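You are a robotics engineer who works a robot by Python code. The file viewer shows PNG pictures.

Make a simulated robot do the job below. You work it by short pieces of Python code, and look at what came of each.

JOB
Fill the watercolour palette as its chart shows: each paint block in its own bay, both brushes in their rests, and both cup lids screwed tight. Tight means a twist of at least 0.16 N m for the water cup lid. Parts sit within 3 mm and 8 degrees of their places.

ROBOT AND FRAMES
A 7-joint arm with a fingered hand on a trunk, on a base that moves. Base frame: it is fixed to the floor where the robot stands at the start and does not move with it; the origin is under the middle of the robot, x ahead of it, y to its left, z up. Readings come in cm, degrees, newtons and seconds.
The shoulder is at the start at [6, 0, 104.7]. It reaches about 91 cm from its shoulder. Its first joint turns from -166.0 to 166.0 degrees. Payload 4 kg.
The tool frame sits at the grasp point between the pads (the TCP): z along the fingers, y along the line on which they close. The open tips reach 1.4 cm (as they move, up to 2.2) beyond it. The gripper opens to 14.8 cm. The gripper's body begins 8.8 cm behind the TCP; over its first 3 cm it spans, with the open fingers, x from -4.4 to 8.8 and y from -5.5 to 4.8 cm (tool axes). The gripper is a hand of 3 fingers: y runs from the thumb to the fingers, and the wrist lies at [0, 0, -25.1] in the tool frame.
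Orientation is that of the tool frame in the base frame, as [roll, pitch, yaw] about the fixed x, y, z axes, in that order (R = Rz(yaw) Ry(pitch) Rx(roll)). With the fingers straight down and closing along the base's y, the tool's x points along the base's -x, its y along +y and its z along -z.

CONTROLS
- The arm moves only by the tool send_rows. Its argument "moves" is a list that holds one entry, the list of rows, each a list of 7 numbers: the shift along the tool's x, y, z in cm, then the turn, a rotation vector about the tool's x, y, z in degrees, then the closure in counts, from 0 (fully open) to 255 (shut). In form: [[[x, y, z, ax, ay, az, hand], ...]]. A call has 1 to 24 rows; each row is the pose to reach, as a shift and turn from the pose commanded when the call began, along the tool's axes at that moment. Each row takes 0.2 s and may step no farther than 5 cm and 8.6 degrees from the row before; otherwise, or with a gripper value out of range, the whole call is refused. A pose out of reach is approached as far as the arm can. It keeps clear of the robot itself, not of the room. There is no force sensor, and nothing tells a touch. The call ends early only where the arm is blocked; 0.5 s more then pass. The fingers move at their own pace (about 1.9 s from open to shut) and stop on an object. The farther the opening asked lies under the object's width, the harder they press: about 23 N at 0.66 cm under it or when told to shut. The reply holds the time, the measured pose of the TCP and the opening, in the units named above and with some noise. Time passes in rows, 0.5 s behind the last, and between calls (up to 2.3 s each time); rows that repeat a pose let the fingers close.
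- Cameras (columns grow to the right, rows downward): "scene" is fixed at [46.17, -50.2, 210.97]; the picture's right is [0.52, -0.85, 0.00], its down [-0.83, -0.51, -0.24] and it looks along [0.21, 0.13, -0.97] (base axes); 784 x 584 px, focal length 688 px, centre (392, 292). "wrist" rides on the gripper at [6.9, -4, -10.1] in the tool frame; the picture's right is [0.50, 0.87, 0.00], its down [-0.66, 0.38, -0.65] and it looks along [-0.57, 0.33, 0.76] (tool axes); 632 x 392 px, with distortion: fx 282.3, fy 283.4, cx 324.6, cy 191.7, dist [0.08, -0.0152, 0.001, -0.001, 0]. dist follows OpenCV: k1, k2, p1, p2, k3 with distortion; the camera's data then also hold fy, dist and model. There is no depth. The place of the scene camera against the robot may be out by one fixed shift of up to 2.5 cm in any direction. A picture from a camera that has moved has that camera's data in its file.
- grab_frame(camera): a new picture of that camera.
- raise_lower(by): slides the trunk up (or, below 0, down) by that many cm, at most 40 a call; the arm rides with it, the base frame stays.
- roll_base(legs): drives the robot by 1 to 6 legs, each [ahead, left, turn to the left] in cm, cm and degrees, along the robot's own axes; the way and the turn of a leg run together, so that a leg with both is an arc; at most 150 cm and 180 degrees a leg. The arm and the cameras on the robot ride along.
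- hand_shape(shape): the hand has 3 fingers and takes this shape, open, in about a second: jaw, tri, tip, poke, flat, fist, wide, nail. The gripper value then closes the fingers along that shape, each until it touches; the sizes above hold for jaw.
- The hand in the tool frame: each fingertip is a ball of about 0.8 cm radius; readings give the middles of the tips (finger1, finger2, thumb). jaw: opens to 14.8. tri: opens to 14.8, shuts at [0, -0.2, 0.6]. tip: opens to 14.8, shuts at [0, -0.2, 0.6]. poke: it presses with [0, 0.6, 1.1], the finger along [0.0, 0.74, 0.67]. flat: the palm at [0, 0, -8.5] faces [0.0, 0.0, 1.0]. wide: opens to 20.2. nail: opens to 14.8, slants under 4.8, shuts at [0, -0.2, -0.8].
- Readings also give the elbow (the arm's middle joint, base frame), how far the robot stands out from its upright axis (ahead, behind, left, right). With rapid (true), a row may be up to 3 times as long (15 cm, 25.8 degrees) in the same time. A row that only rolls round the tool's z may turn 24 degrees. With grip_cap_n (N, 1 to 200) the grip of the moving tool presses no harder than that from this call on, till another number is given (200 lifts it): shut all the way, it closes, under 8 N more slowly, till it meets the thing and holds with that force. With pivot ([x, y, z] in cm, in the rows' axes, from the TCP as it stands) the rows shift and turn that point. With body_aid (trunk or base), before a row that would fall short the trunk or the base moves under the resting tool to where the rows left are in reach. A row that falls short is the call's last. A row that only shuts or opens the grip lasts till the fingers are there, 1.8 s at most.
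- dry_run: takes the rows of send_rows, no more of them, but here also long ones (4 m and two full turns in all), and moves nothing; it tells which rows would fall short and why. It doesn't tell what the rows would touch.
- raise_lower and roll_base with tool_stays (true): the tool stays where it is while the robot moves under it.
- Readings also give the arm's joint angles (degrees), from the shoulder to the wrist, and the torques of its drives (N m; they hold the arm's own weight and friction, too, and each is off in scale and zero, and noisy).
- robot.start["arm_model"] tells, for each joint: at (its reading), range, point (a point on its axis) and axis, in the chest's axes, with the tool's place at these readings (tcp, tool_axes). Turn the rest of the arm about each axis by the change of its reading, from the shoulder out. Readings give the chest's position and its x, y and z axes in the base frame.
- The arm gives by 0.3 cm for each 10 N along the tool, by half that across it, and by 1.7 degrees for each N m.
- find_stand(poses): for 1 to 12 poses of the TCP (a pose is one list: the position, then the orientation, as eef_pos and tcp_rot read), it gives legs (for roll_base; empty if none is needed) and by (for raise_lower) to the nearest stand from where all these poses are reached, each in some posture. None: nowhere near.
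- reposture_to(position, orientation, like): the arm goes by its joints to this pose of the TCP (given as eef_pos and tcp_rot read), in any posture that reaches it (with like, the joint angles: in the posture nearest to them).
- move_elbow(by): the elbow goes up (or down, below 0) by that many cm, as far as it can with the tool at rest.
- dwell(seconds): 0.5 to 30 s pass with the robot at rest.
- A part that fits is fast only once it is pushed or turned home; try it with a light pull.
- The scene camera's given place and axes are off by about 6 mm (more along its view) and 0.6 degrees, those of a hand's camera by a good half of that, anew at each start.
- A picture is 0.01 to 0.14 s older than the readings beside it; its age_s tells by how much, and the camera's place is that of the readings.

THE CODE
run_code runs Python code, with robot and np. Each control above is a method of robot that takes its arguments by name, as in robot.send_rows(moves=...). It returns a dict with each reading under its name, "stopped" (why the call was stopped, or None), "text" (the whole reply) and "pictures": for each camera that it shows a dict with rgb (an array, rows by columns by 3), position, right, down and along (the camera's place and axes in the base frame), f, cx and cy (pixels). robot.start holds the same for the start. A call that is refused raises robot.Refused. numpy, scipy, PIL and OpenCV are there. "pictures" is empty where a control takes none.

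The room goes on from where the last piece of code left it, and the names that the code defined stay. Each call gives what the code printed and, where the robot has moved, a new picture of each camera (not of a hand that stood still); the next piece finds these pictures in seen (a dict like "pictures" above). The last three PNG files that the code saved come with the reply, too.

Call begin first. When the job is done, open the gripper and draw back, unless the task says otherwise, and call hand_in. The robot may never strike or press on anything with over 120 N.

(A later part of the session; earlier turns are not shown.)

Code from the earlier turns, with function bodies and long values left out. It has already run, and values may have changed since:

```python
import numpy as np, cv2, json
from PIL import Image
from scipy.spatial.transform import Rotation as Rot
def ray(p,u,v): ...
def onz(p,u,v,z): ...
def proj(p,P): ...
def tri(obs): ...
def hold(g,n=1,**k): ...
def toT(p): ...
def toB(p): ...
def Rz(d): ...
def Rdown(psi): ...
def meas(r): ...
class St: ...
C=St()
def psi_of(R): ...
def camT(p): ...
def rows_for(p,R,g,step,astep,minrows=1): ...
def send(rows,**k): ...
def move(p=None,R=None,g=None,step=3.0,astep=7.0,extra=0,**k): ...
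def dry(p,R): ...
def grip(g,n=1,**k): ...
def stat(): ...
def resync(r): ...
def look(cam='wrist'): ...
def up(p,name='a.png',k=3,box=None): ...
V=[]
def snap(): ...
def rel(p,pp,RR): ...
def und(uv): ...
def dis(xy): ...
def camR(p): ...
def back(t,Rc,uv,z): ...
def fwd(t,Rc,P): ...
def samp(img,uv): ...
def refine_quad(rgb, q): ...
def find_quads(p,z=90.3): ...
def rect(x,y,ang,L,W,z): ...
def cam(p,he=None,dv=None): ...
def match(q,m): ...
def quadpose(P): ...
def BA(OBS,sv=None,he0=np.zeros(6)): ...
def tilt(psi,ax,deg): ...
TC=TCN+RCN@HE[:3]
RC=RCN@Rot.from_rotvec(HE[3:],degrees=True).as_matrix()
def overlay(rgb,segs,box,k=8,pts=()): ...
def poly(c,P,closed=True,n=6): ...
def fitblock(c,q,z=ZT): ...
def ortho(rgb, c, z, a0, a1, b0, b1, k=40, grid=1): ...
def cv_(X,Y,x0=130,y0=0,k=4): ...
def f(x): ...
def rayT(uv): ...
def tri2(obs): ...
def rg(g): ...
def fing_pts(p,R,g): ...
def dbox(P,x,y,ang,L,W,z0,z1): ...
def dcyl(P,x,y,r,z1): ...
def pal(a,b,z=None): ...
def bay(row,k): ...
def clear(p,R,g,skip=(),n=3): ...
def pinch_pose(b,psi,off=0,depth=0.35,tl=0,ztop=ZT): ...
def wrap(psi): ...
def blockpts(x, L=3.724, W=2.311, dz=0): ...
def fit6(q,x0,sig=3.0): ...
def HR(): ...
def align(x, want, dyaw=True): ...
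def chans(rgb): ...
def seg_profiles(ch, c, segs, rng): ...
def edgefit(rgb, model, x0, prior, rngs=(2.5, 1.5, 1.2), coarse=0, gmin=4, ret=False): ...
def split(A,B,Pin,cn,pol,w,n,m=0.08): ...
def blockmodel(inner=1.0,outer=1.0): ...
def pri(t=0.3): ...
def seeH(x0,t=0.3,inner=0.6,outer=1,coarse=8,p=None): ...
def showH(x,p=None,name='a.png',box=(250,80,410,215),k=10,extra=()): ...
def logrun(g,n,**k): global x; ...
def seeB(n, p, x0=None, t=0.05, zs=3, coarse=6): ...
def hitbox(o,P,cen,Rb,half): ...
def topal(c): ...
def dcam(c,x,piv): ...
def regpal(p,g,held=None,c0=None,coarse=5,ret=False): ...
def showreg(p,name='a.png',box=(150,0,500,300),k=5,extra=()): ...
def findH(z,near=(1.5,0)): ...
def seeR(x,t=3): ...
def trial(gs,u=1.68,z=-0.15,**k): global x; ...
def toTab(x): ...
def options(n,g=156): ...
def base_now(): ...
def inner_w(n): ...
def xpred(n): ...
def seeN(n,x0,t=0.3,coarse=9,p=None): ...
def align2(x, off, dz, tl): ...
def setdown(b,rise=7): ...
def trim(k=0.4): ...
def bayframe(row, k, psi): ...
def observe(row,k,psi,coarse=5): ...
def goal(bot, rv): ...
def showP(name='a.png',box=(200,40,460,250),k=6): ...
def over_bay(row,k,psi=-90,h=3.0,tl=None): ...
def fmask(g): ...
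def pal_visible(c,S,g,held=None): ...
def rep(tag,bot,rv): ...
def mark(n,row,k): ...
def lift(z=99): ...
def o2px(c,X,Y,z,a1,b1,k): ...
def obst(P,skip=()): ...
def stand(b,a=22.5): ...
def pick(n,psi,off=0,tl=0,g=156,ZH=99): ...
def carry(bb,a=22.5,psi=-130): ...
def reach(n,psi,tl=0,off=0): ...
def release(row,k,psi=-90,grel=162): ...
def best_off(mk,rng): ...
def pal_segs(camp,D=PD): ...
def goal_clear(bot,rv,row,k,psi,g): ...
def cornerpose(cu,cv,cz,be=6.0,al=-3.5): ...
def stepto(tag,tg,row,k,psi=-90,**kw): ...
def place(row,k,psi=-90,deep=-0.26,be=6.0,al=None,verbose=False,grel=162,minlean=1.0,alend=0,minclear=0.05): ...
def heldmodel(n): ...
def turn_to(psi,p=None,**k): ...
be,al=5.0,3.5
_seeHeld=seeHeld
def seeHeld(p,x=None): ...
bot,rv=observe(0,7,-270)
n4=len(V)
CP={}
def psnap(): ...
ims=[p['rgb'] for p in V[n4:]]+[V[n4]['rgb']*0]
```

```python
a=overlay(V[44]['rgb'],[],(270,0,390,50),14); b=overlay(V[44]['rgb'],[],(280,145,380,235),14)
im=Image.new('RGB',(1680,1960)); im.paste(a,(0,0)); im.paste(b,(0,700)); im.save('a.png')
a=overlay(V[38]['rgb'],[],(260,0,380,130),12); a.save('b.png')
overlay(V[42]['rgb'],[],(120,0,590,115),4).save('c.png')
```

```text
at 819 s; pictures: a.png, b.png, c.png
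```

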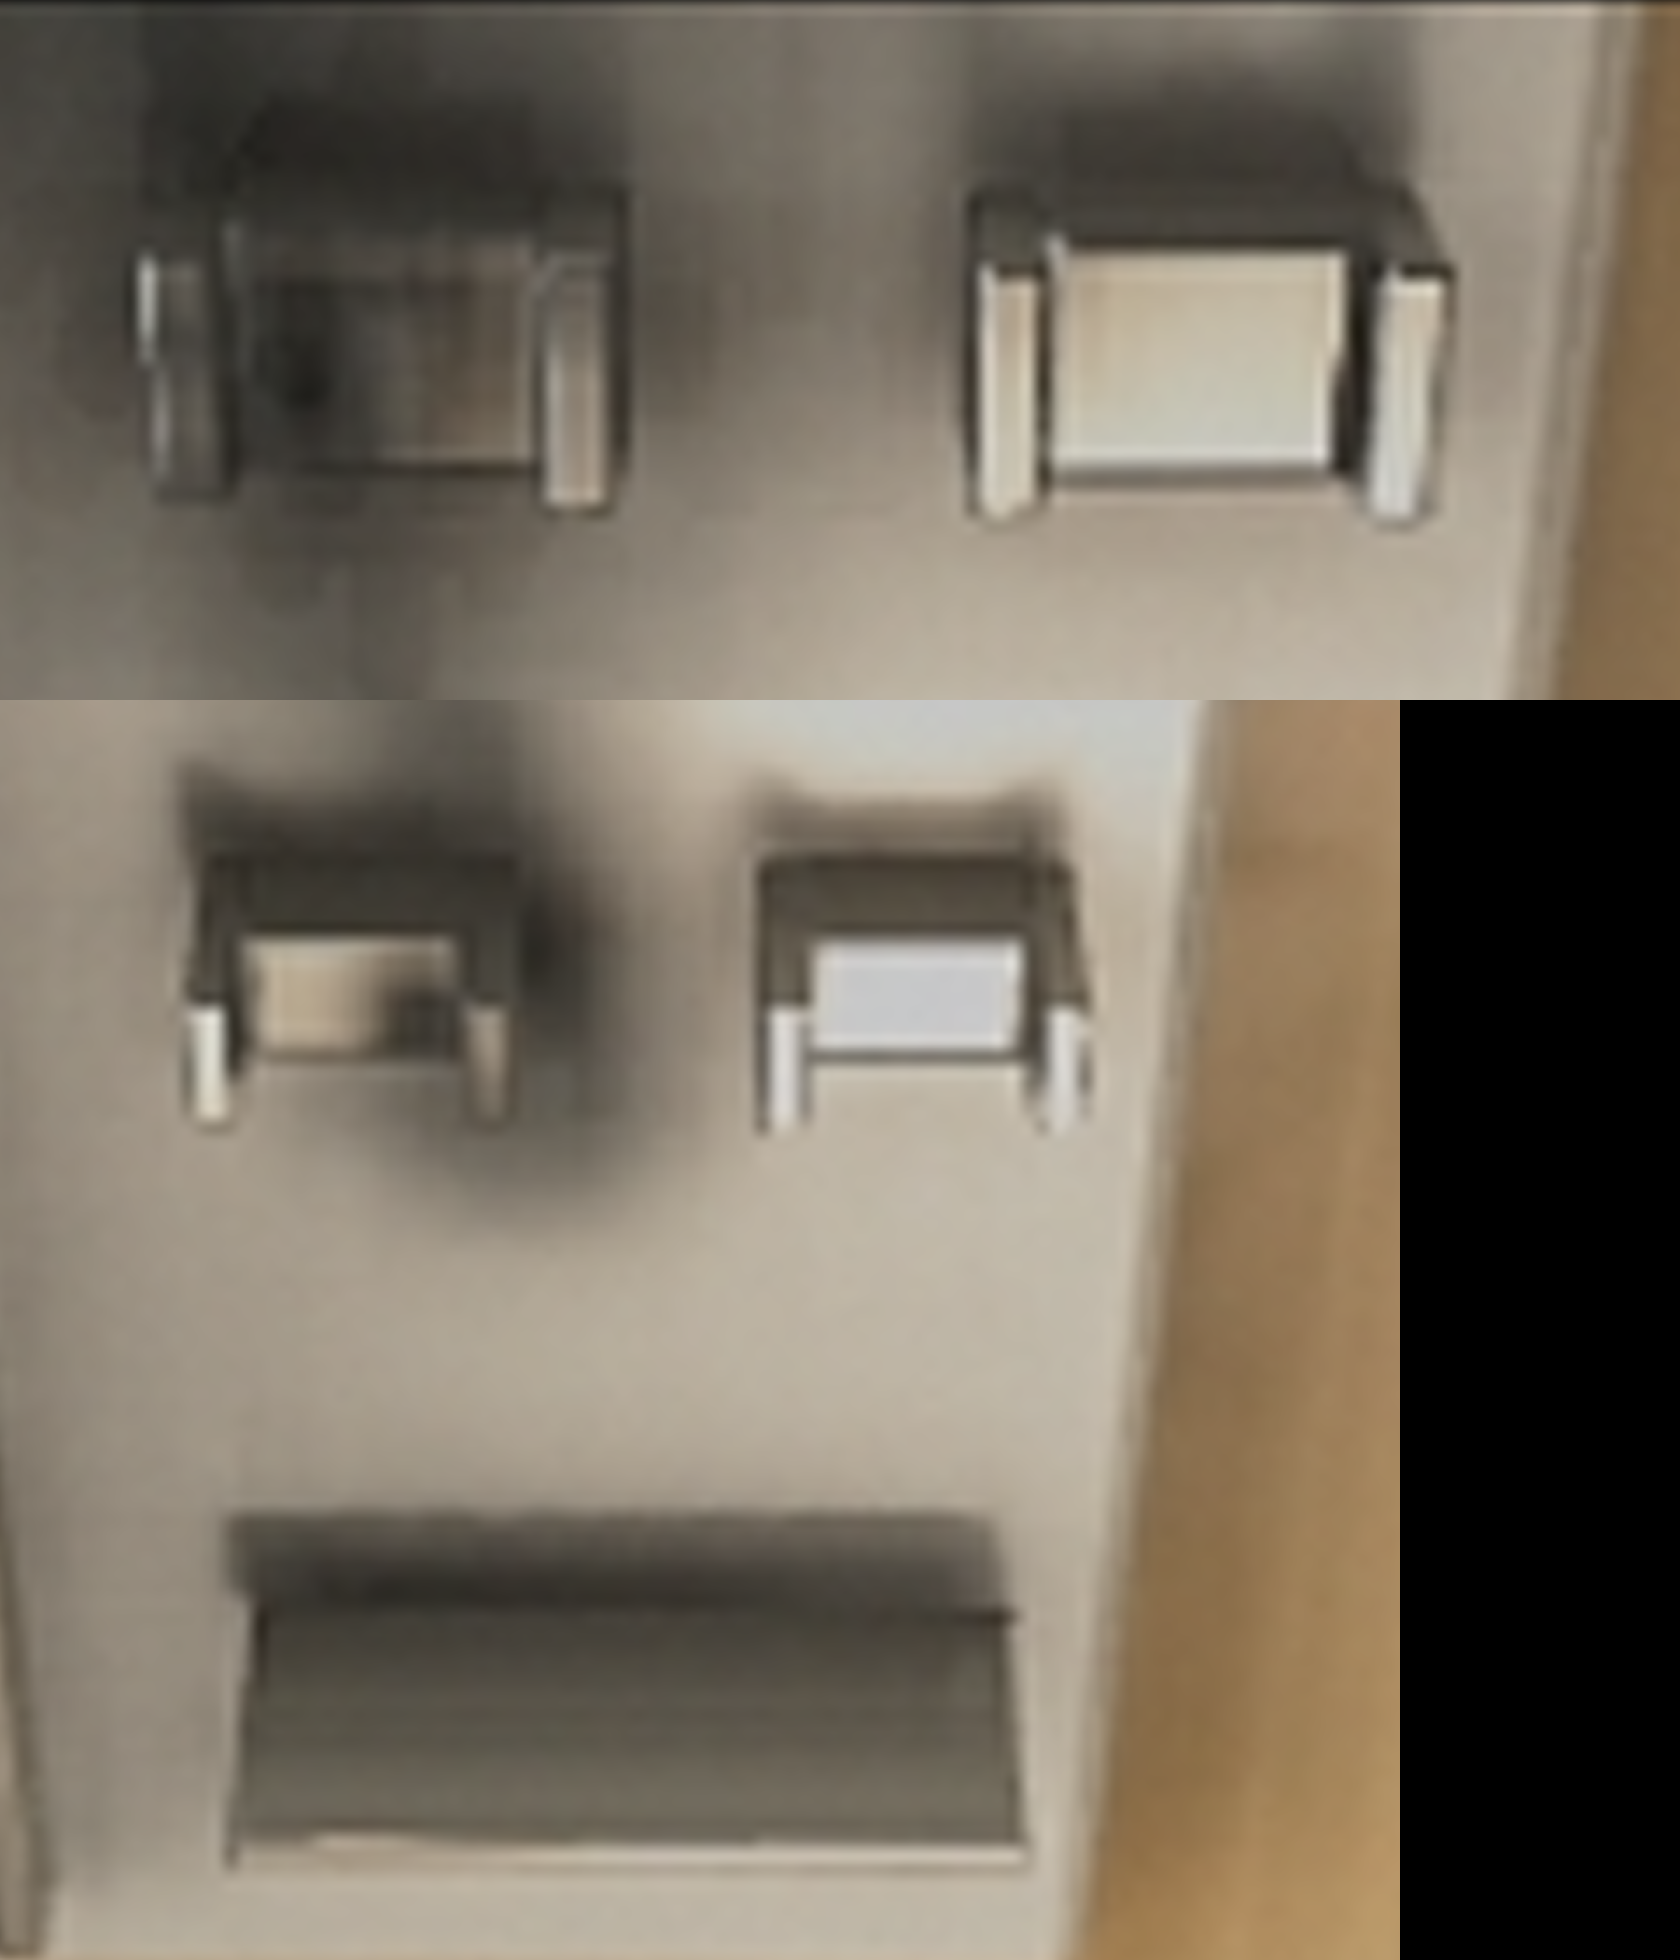

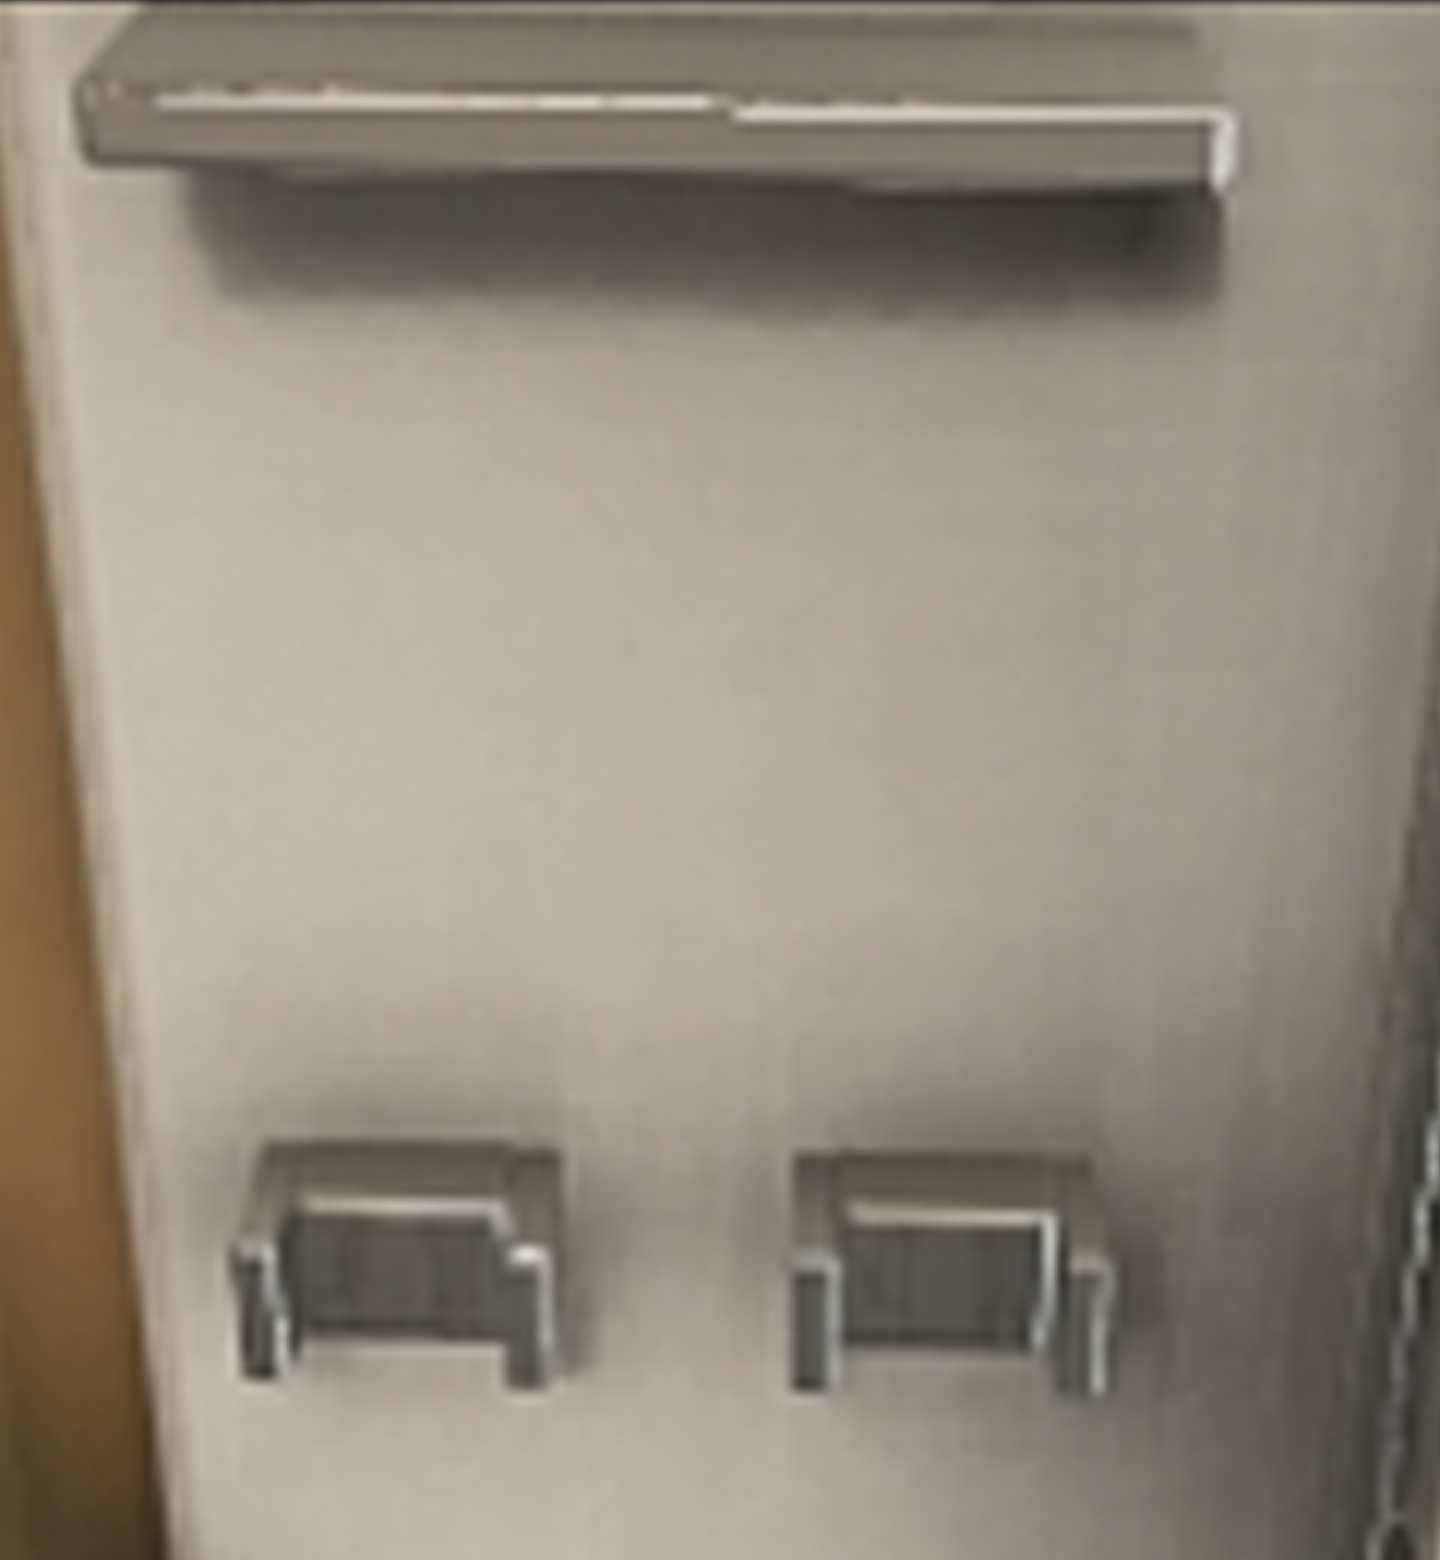

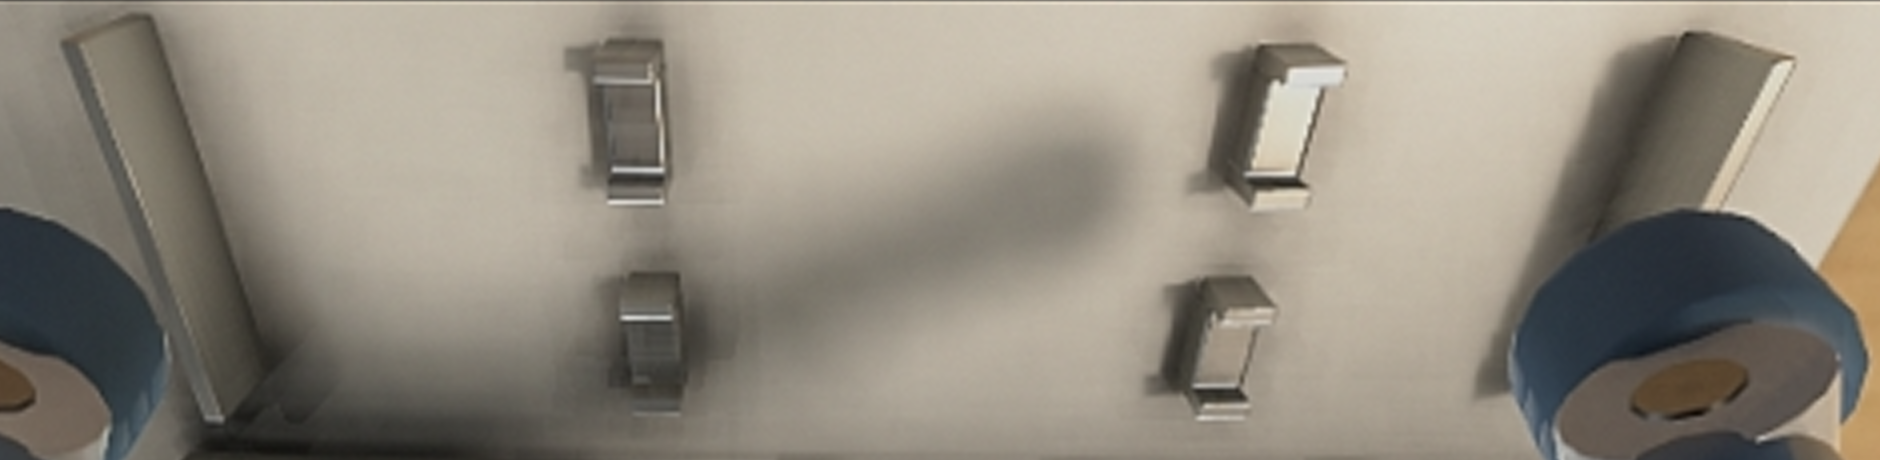

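```python
A1=lambda X,Y:cv_(X,Y,270,0,14); A2=lambda X,Y:cv_(X,Y-700,280,145,14); B_=lambda X,Y:cv_(X,Y,260,0,12); C_=lambda X,Y:cv_(X,Y,120,0,4)
c44,c38,c42=CP[44],CP[38],CP[42]
print('left cradle, front rest: prongs',tri2([(c44,A2(1066,1068)),(c38,B_(258,1315)),(c42,C_(1314,75))]),tri2([(c44,A2(787,1068)),(c38,B_(530,1320)),(c42,C_(1280,200))]))
print('left cradle, back rest: prongs',tri2([(c44,A2(488,1065)),(c38,B_(817,1323)),(c42,C_(1245,317))]),tri2([(c44,A2(208,1063)),(c38,B_(1088,1325)),(c42,C_(1222,411))]))
print('floor front, back',tri2([(c44,A2(916,998)),(c38,B_(398,1268))]),tri2([(c44,A2(348,995)),(c38,B_(946,1278))]))
print('right cradle front',tri2([(c44,A1(1407,395)),(c42,C_(627,72))]),tri2([(c44,A1(1008,393)),(c42,C_(636,196))]))
print('right cradle back',tri2([(c44,A1(575,385)),(c42,C_(646,312))]),tri2([(c44,A1(183,378)),(c42,C_(657,408))]))
print('left stop top front corner',tri2([(c44,A2(1025,1857)),(c38,B_(82,125)),(c42,C_(1786,60))]))
for z in(1.4,1.5): print('right stop top',back(*c42,[C_(63,43),C_(77,41),C_(207,421),C_(224,420)],z).round(2).tolist(),'left',back(*c38,[B_(650,100),B_(650,172)],z).round(2).tolist())
a=overlay(V[45]['rgb'],[],(230,90,430,185),9); b=overlay(V[40]['rgb'],[],(215,80,425,175),9)
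im=Image.new('RGB',(1890,1710)); im.paste(a,(0,0)); im.paste(b,(0,855)); im.save('a.png')
overlay(V[41]['rgb'],[],(250,0,380,195),8).save('b.png')
```

```text
left cradle, front rest: prongs (array([-8.45, 17.14,  0.74]), array([0.03, 0.03, 0.01])) (array([-6.99, 17.14,  0.74]), array([0.03, 0.03, 0.  ]))
left cradle, back rest: prongs (array([-5.42, 17.13,  0.72]), array([0.04, 0.02, 0.03])) (array([-3.96, 17.14,  0.71]), array([0.03, 0.03, 0.02]))
floor front, back (array([-7.73, 17.14,  0.12]), array([0., 0.])) (array([-4.69, 17.14,  0.13]), array([0., 0.]))
right cradle front (array([-8.44,  8.14,  0.68]), array([0.03, 0.03])) (array([-6.99,  8.11,  0.72]), array([0.02, 0.02]))
right cradle back (array([-5.42,  8.1 ,  0.69]), array([0.01, 0.01])) (array([-3.97,  8.12,  0.69]), array([0.04, 0.04]))
left stop top front corner (array([-8.58, 22.54,  1.37]), array([0.03, 0.05, 0.02]))
right stop top [[-8.6, 1.43, 1.4], [-8.62, 1.6, 1.4], [-3.85, 1.42, 1.4], [-3.87, 1.68, 1.4]] left [[-6.18, 22.67, 1.4], [-6.19, 22.43, 1.4]]
right stop top [[-8.61, 1.48, 1.5], [-8.64, 1.66, 1.5], [-3.9, 1.47, 1.5], [-3.92, 1.73, 1.5]] left [[-6.18, 22.68, 1.5], [-6.18, 22.44, 1.5]]
at 819 s; pictures: a.png, b.png
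```

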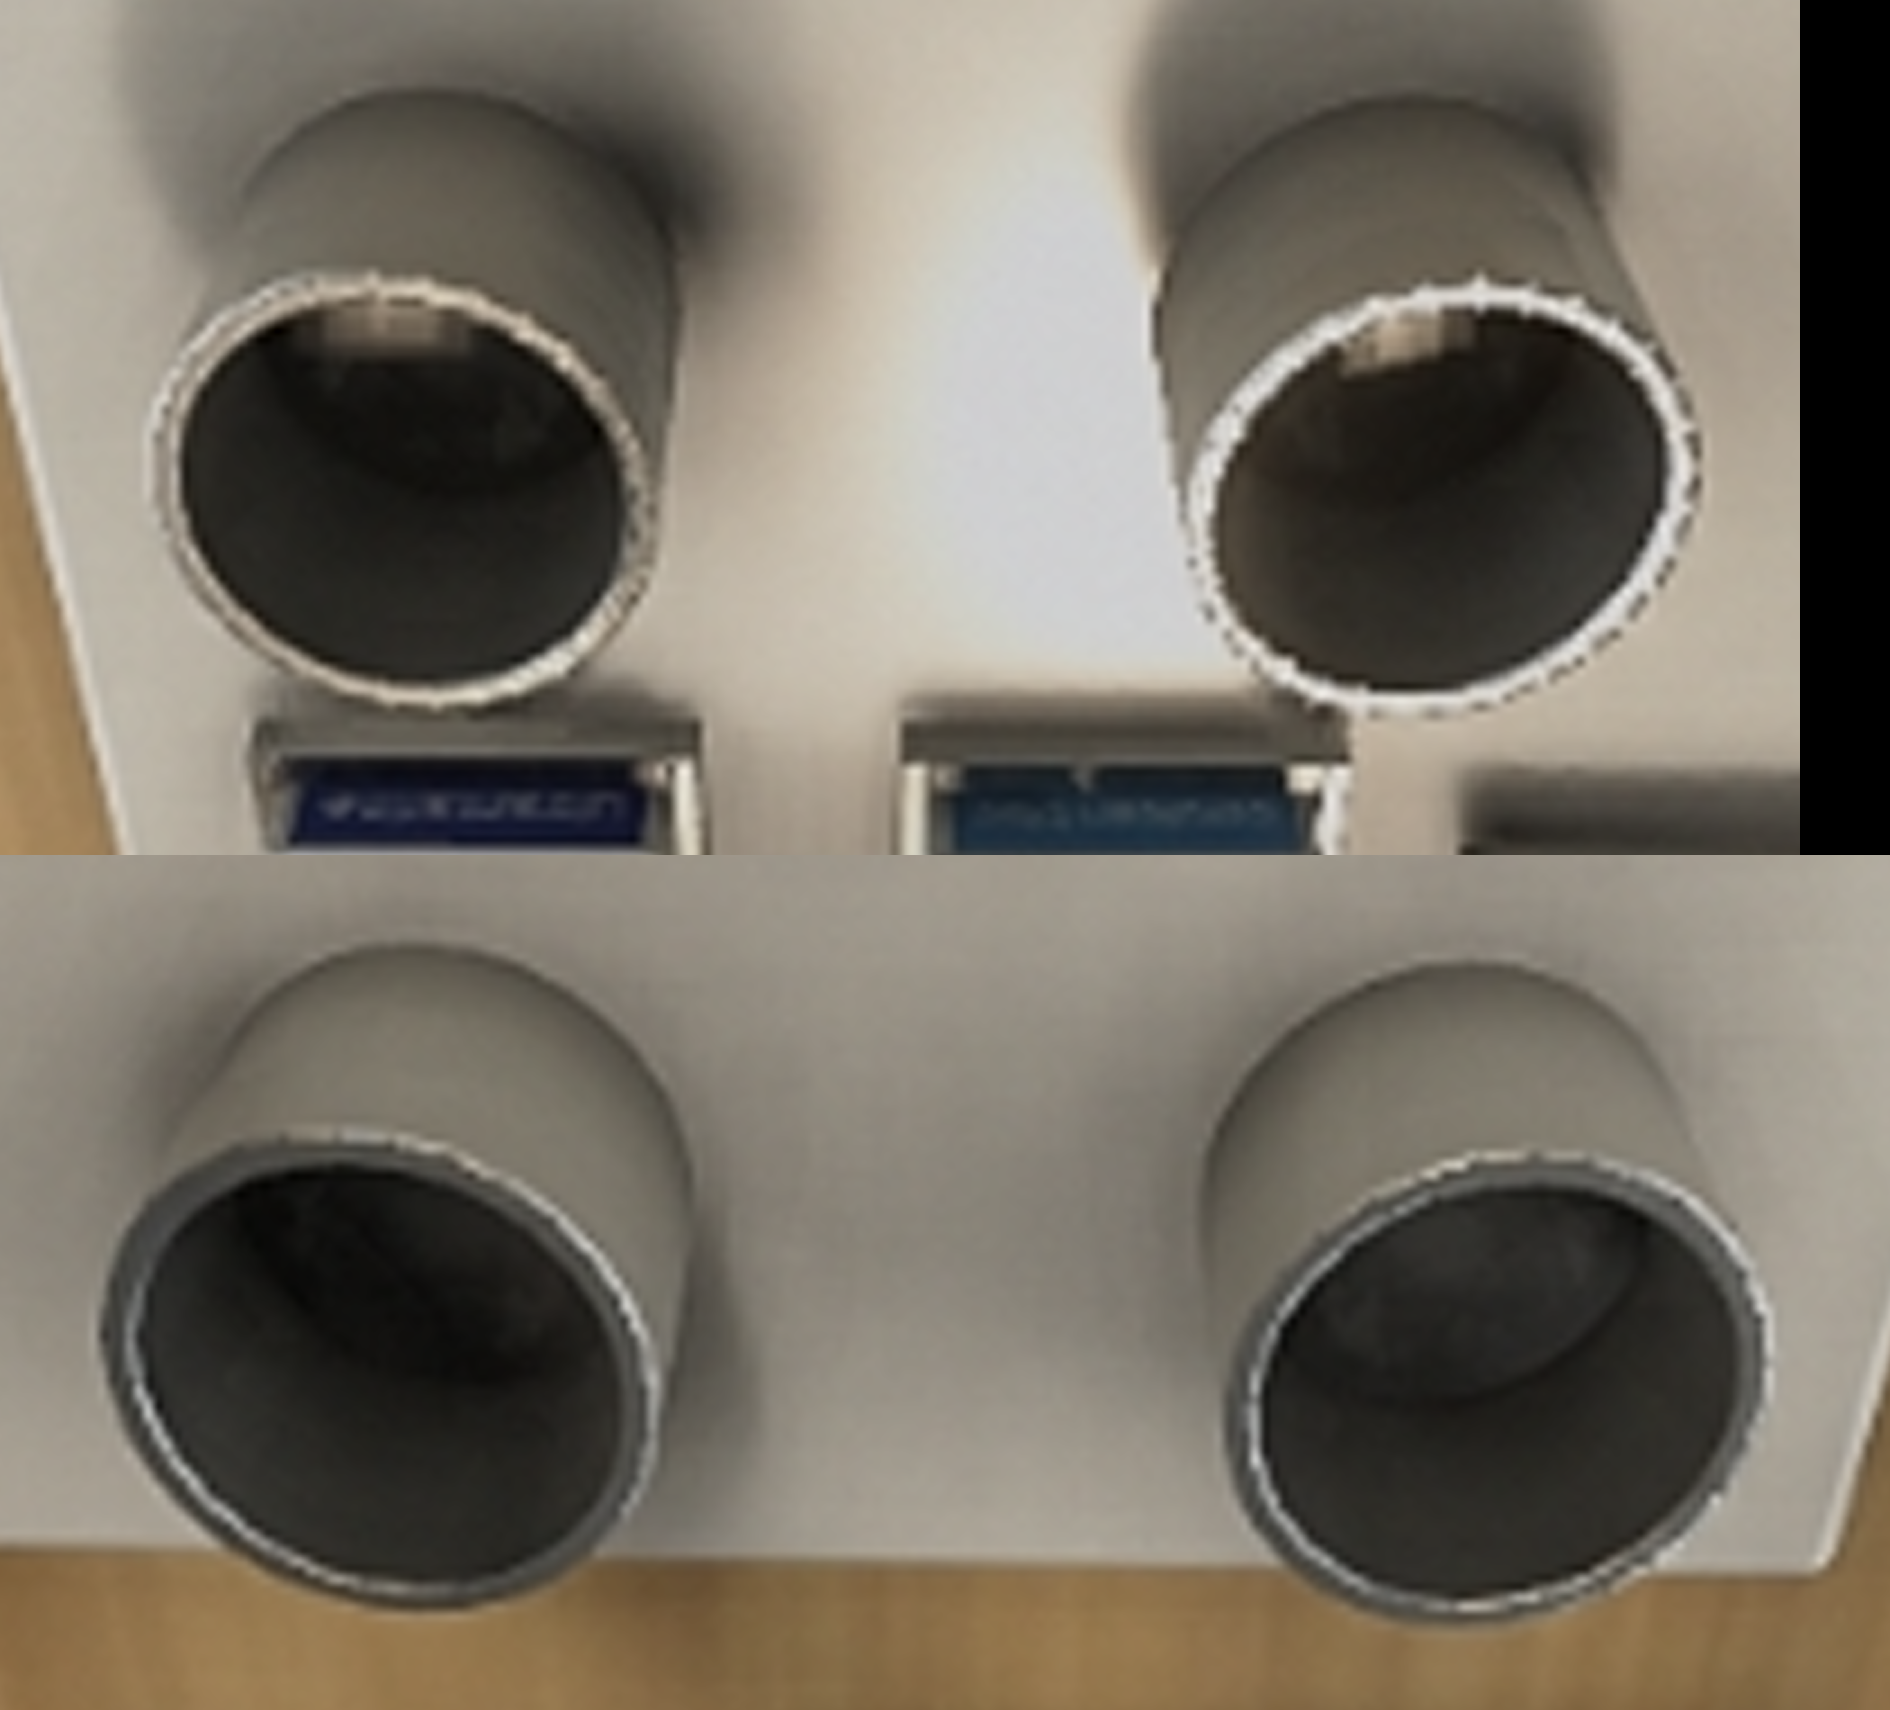

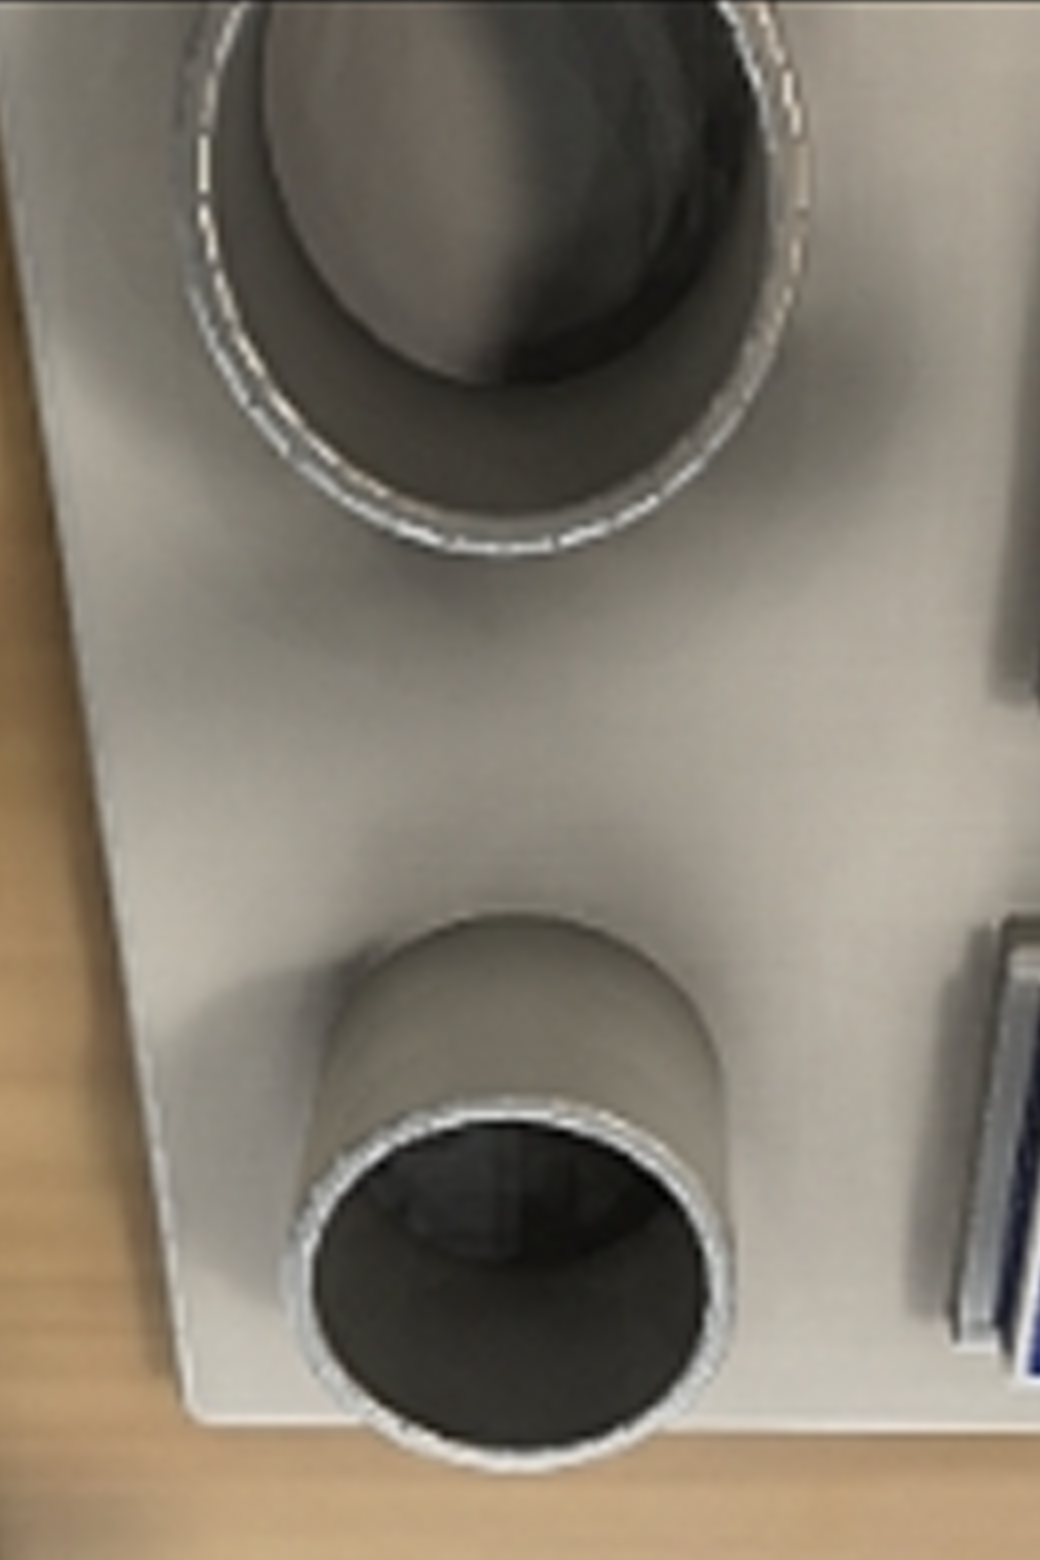

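```python
turn_to(-200,[72,-8,101],g=0); stand(-30,23.3)
n5=len(V)
for pp,ps in [([88,-30,98],-180),([91,-36,99],-120),([91,-27,98],-237),([91,-31,100],-330)]:
    turn_to(ps,[pp[0]-2,pp[1],101],g=0); t=dry(pp,ps)
    if not t.startswith('every'): print(pp,t); continue
    move(pp,ps); C.r=robot.dwell(seconds=0.5); snap()
print(n5,len(V))
ims=[p['rgb'] for p in V[n5:]]
up(np.vstack([np.hstack(ims[:2]),np.hstack(ims[2:4])]),'a.png',1.5)
o=[ortho(V[i]['rgb'],cam(V[i]),90.3,89.5,99,-42,-18,45) for i in range(n5,len(V))]
Image.fromarray(np.vstack(o)).save('b.png')
```

```text
base [ 22.8 -30.6] -0.7
46 50
at 840 s; pictures: scene, wrist, a.png, b.png
```

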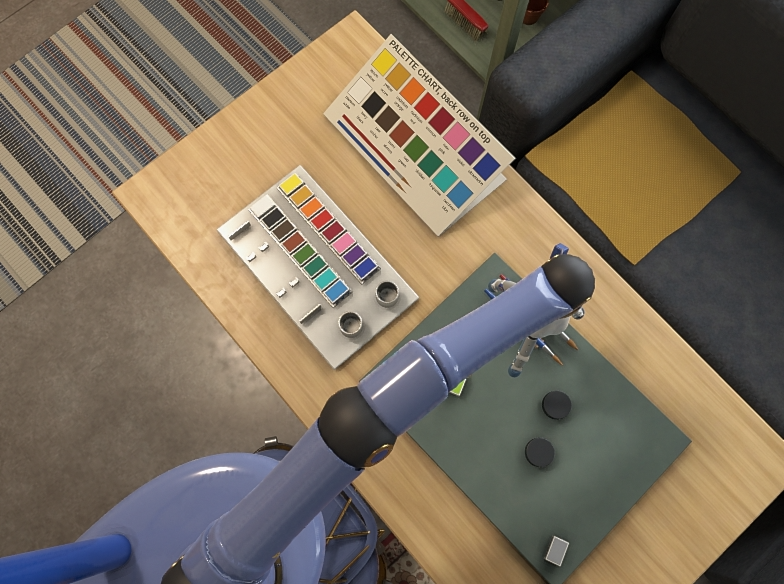

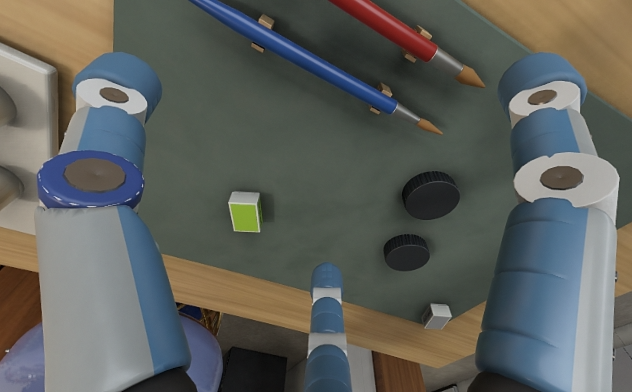

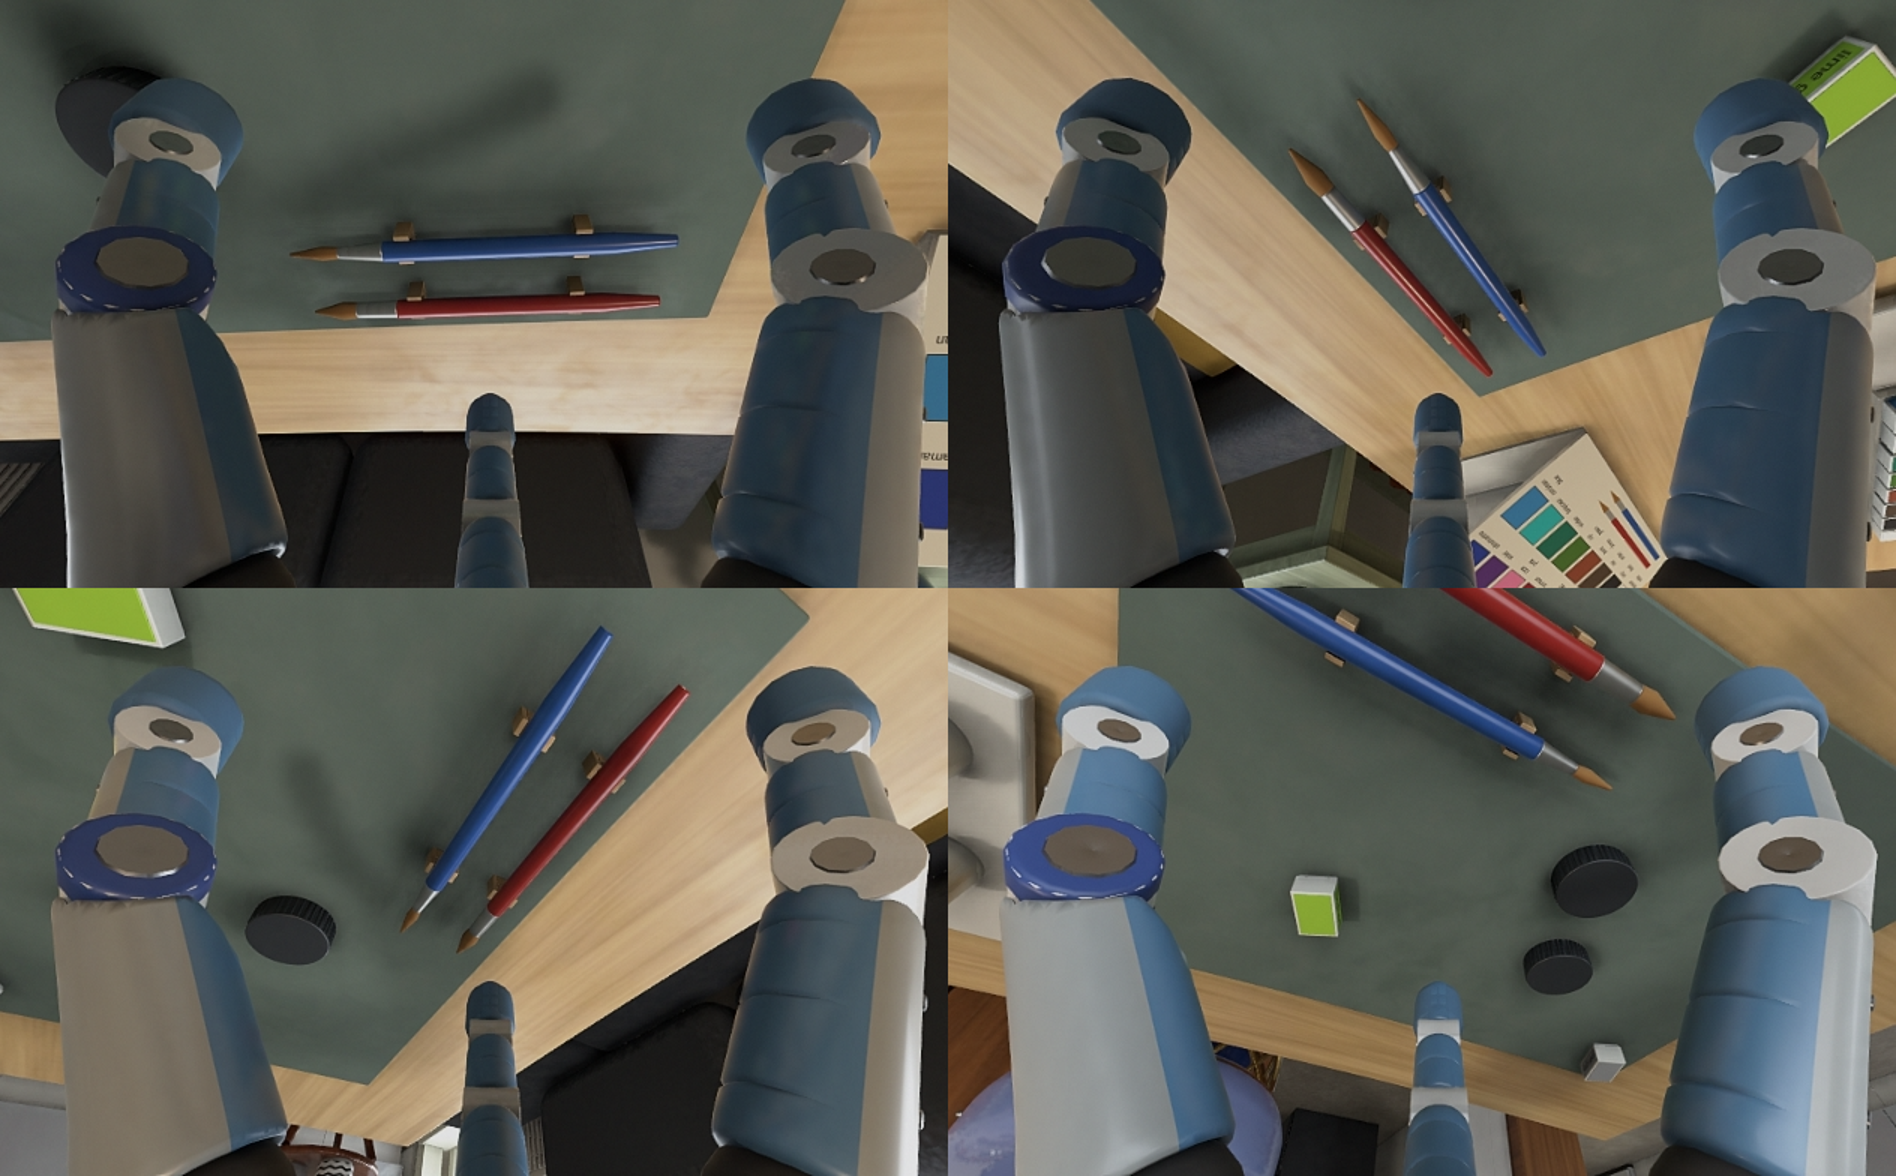

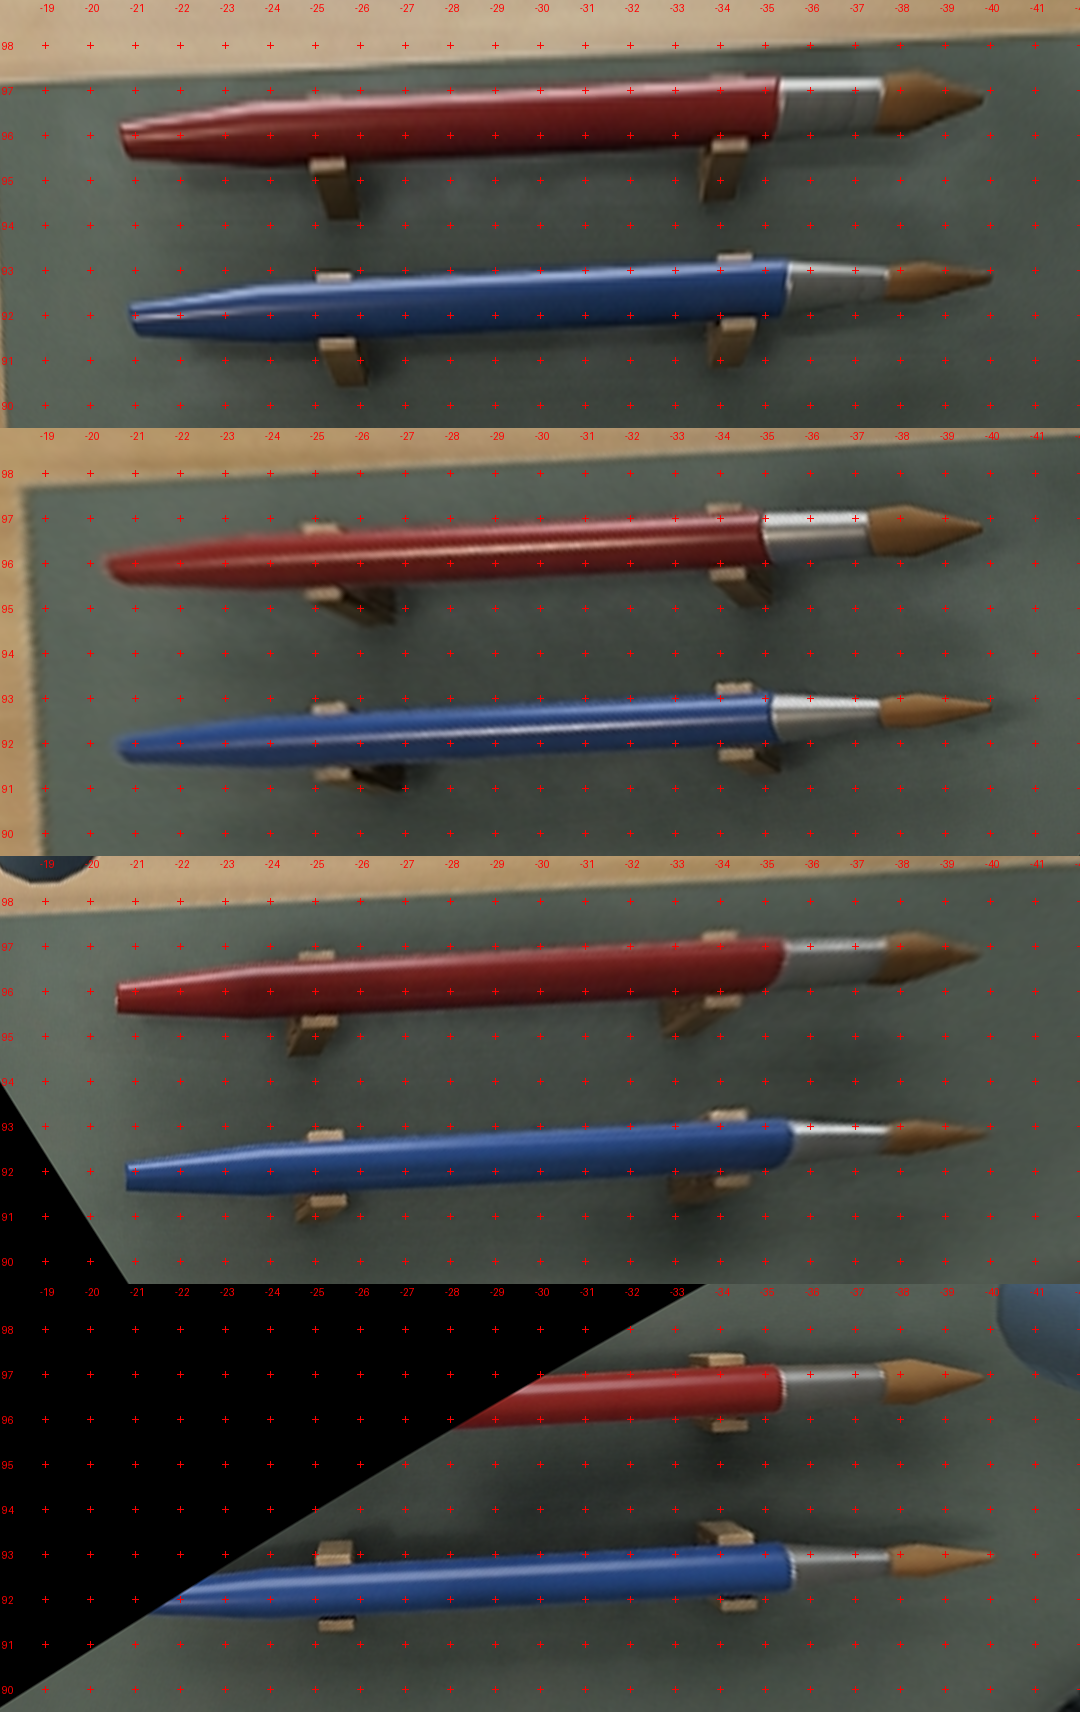

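```python
BRU={'blue':dict(c=np.array([92.36,-29.86,90.3]),ang=92.8,r=0.5),'red':dict(c=np.array([96.33,-29.64,90.3]),ang=92.85,r=0.55)}
_ch0=chans
def chans(rgb):
    d=_ch0(rgb); f=rgb.astype(np.float32); d['blue']=f[...,2]-f[...,0]; d['red']=f[...,0]-f[...,1]; return d
def brush_axis(x):  # tool frame: x=(sx,y,z,yaw,pitch) of the point s=9 ; e points to the handle's end
    e=Rot.from_euler('zy',[x[3],x[4]],degrees=True).apply([1.,0,0]); return np.array(x[:3]),e
def brush_segs(x,n,spans,ends=True):
    o,e=brush_axis(x); r=BRU[n]['r']; d=o-TC; d=d-e*(d@e); D=np.linalg.norm(d); d/=D; w=np.cross(e,d); S=[]
    rad=lambda s_:np.interp(s_,[0,3,15],[r*0.6,r,r])
    for s0,s1,sg in spans:
        P=lambda s_:o+e*(9-s_)+rad(s_)*(sg*w*np.sqrt(1-(r/D)**2)-d*r/D)
        S.append((P(s0),P(s1),o+e*(9-(s0+s1)/2),n,-1,1.0))
    if ends:
        q=o+e*(9-14.4)
        for a0,a1 in((-40,-5),(5,40)):
            P=lambda a:q+r*(np.sin(np.radians(a))*w-np.cos(np.radians(a))*d)
            S.append((P(a0),P(a1),o+e*(9-13.5)-r*d,n,-1,1.0))
    return S
def seeBrush(n,x0,prior,p=None,coarse=5,skip=()):
    p=look() if p is None else p; C.img=p; x0=np.array(x0,float)
    spans=[(s_,s_+0.7,sg) for s_ in np.arange(0.3,13.7,0.7) for sg in(-1,1) if not any(a<s_+.35<b for a,b in skip)]
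    m=fmask(C.g); S=brush_segs(x0,n,spans,False); keep=[]
    for sp,s_ in zip(spans,S):
        uv=fwd(TC,RC,np.array([s_[0],s_[1]]))
        if uv.min()>4 and uv[:,0].max()<627 and uv[:,1].max()<387 and not m[uv[:,1].astype(int),uv[:,0].astype(int)].any(): keep.append(sp)
    uv=fwd(TC,RC,np.array([s_[0] for s_ in brush_segs(x0,n,[],True)])).astype(int); ends=not m[np.clip(uv[:,1],0,391),np.clip(uv[:,0],0,631)].all()
    x,res,J=edgefit(p['rgb'],lambda xx:((TC,RC),brush_segs(xx,n,keep,ends)),x0,np.array(prior,float),rngs=(3,2,1.5),coarse=coarse,gmin=2,ret=True)
    C.bs=(x,n,keep,ends,J); return x,round(float(np.median(np.abs(res))),2),len(J),len(keep)+2*ends,ends
def showB(name='a.png',box=(130,0,520,300),k=4.5,extra=()):
    x,n,keep,ends,J=C.bs; o,e=brush_axis(x); k=int(k)
    segs=[(poly((TC,RC),[s_[0],s_[1]],False,3),'yellow' if j in J else 'magenta') for j,s_ in enumerate(brush_segs(x,n,keep,ends))]+list(extra)
    overlay(C.img['rgb'],segs,box,k,[(fwd(TC,RC,[o+e*9,o-e*10.17,o-e*5.4]),'lime')]).save(name)
def brush_pose(n,c,ang,tl=0,dz=0.05):
    # thumb at the front; tl>0 leans the hand's top to the front; ball centres dz under the axis
    R=Rot.from_rotvec(Rz(ang)@np.array([-tl,0,0]),degrees=True).as_matrix()@Rdown(ang+30)
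    r=BRU[n]['r']; rr=(2*r+1.6)/1.5; return np.array(c)-R@np.array([0,-rr+0.8+r,0.6-dz]),R
def bpred(n):
    b=BRU[n]; o=C.R.T@(b['c']-C.p); e=C.R.T@Rz(b['ang'])@np.array([1.,0,0])
    return np.r_[o,np.degrees(np.arcsin(e[1])),np.degrees(np.arctan2(-e[2],e[0]))]
print(brush_pose('blue',BRU['blue']['c'],92.8,10)[1][:,2])
p_,R_=brush_pose('blue',BRU['blue']['c'],92.8)
print(clear(p_,R_,205,('brush0',)))
turn_to(-237.2,[90,-30,99],g=205); move(p_+[0,0,4],R_,step=2); trim(); C.r=robot.dwell(seconds=0.5)
x0=bpred('blue'); print(x0.round(2),C.r['fingertips']); o=seeBrush('blue',x0,[1,1,0.12,2,0.3],skip=((3.8,5.2),(12.8,14.2))); print(o); showB()
```

```text
[ 0.17344087  0.00848267 -0.98480775]
[(0.03, 'brush1'), (0.36, 'mat'), (0.42, 'wood2')]
[ 0.06 -0.4   4.62 -0.    0.04] [[1.9, 1.1, 0.65], [-1.93, 1.1, 0.56], [-0.02, -2.32, 0.57]]
(array([ 0.8660113 , -0.59914182,  3.77956474, -0.24953988,  0.06366361]), 0.07, 18, 20, True)
at 844 s; pictures: scene, wrist, a.png
```

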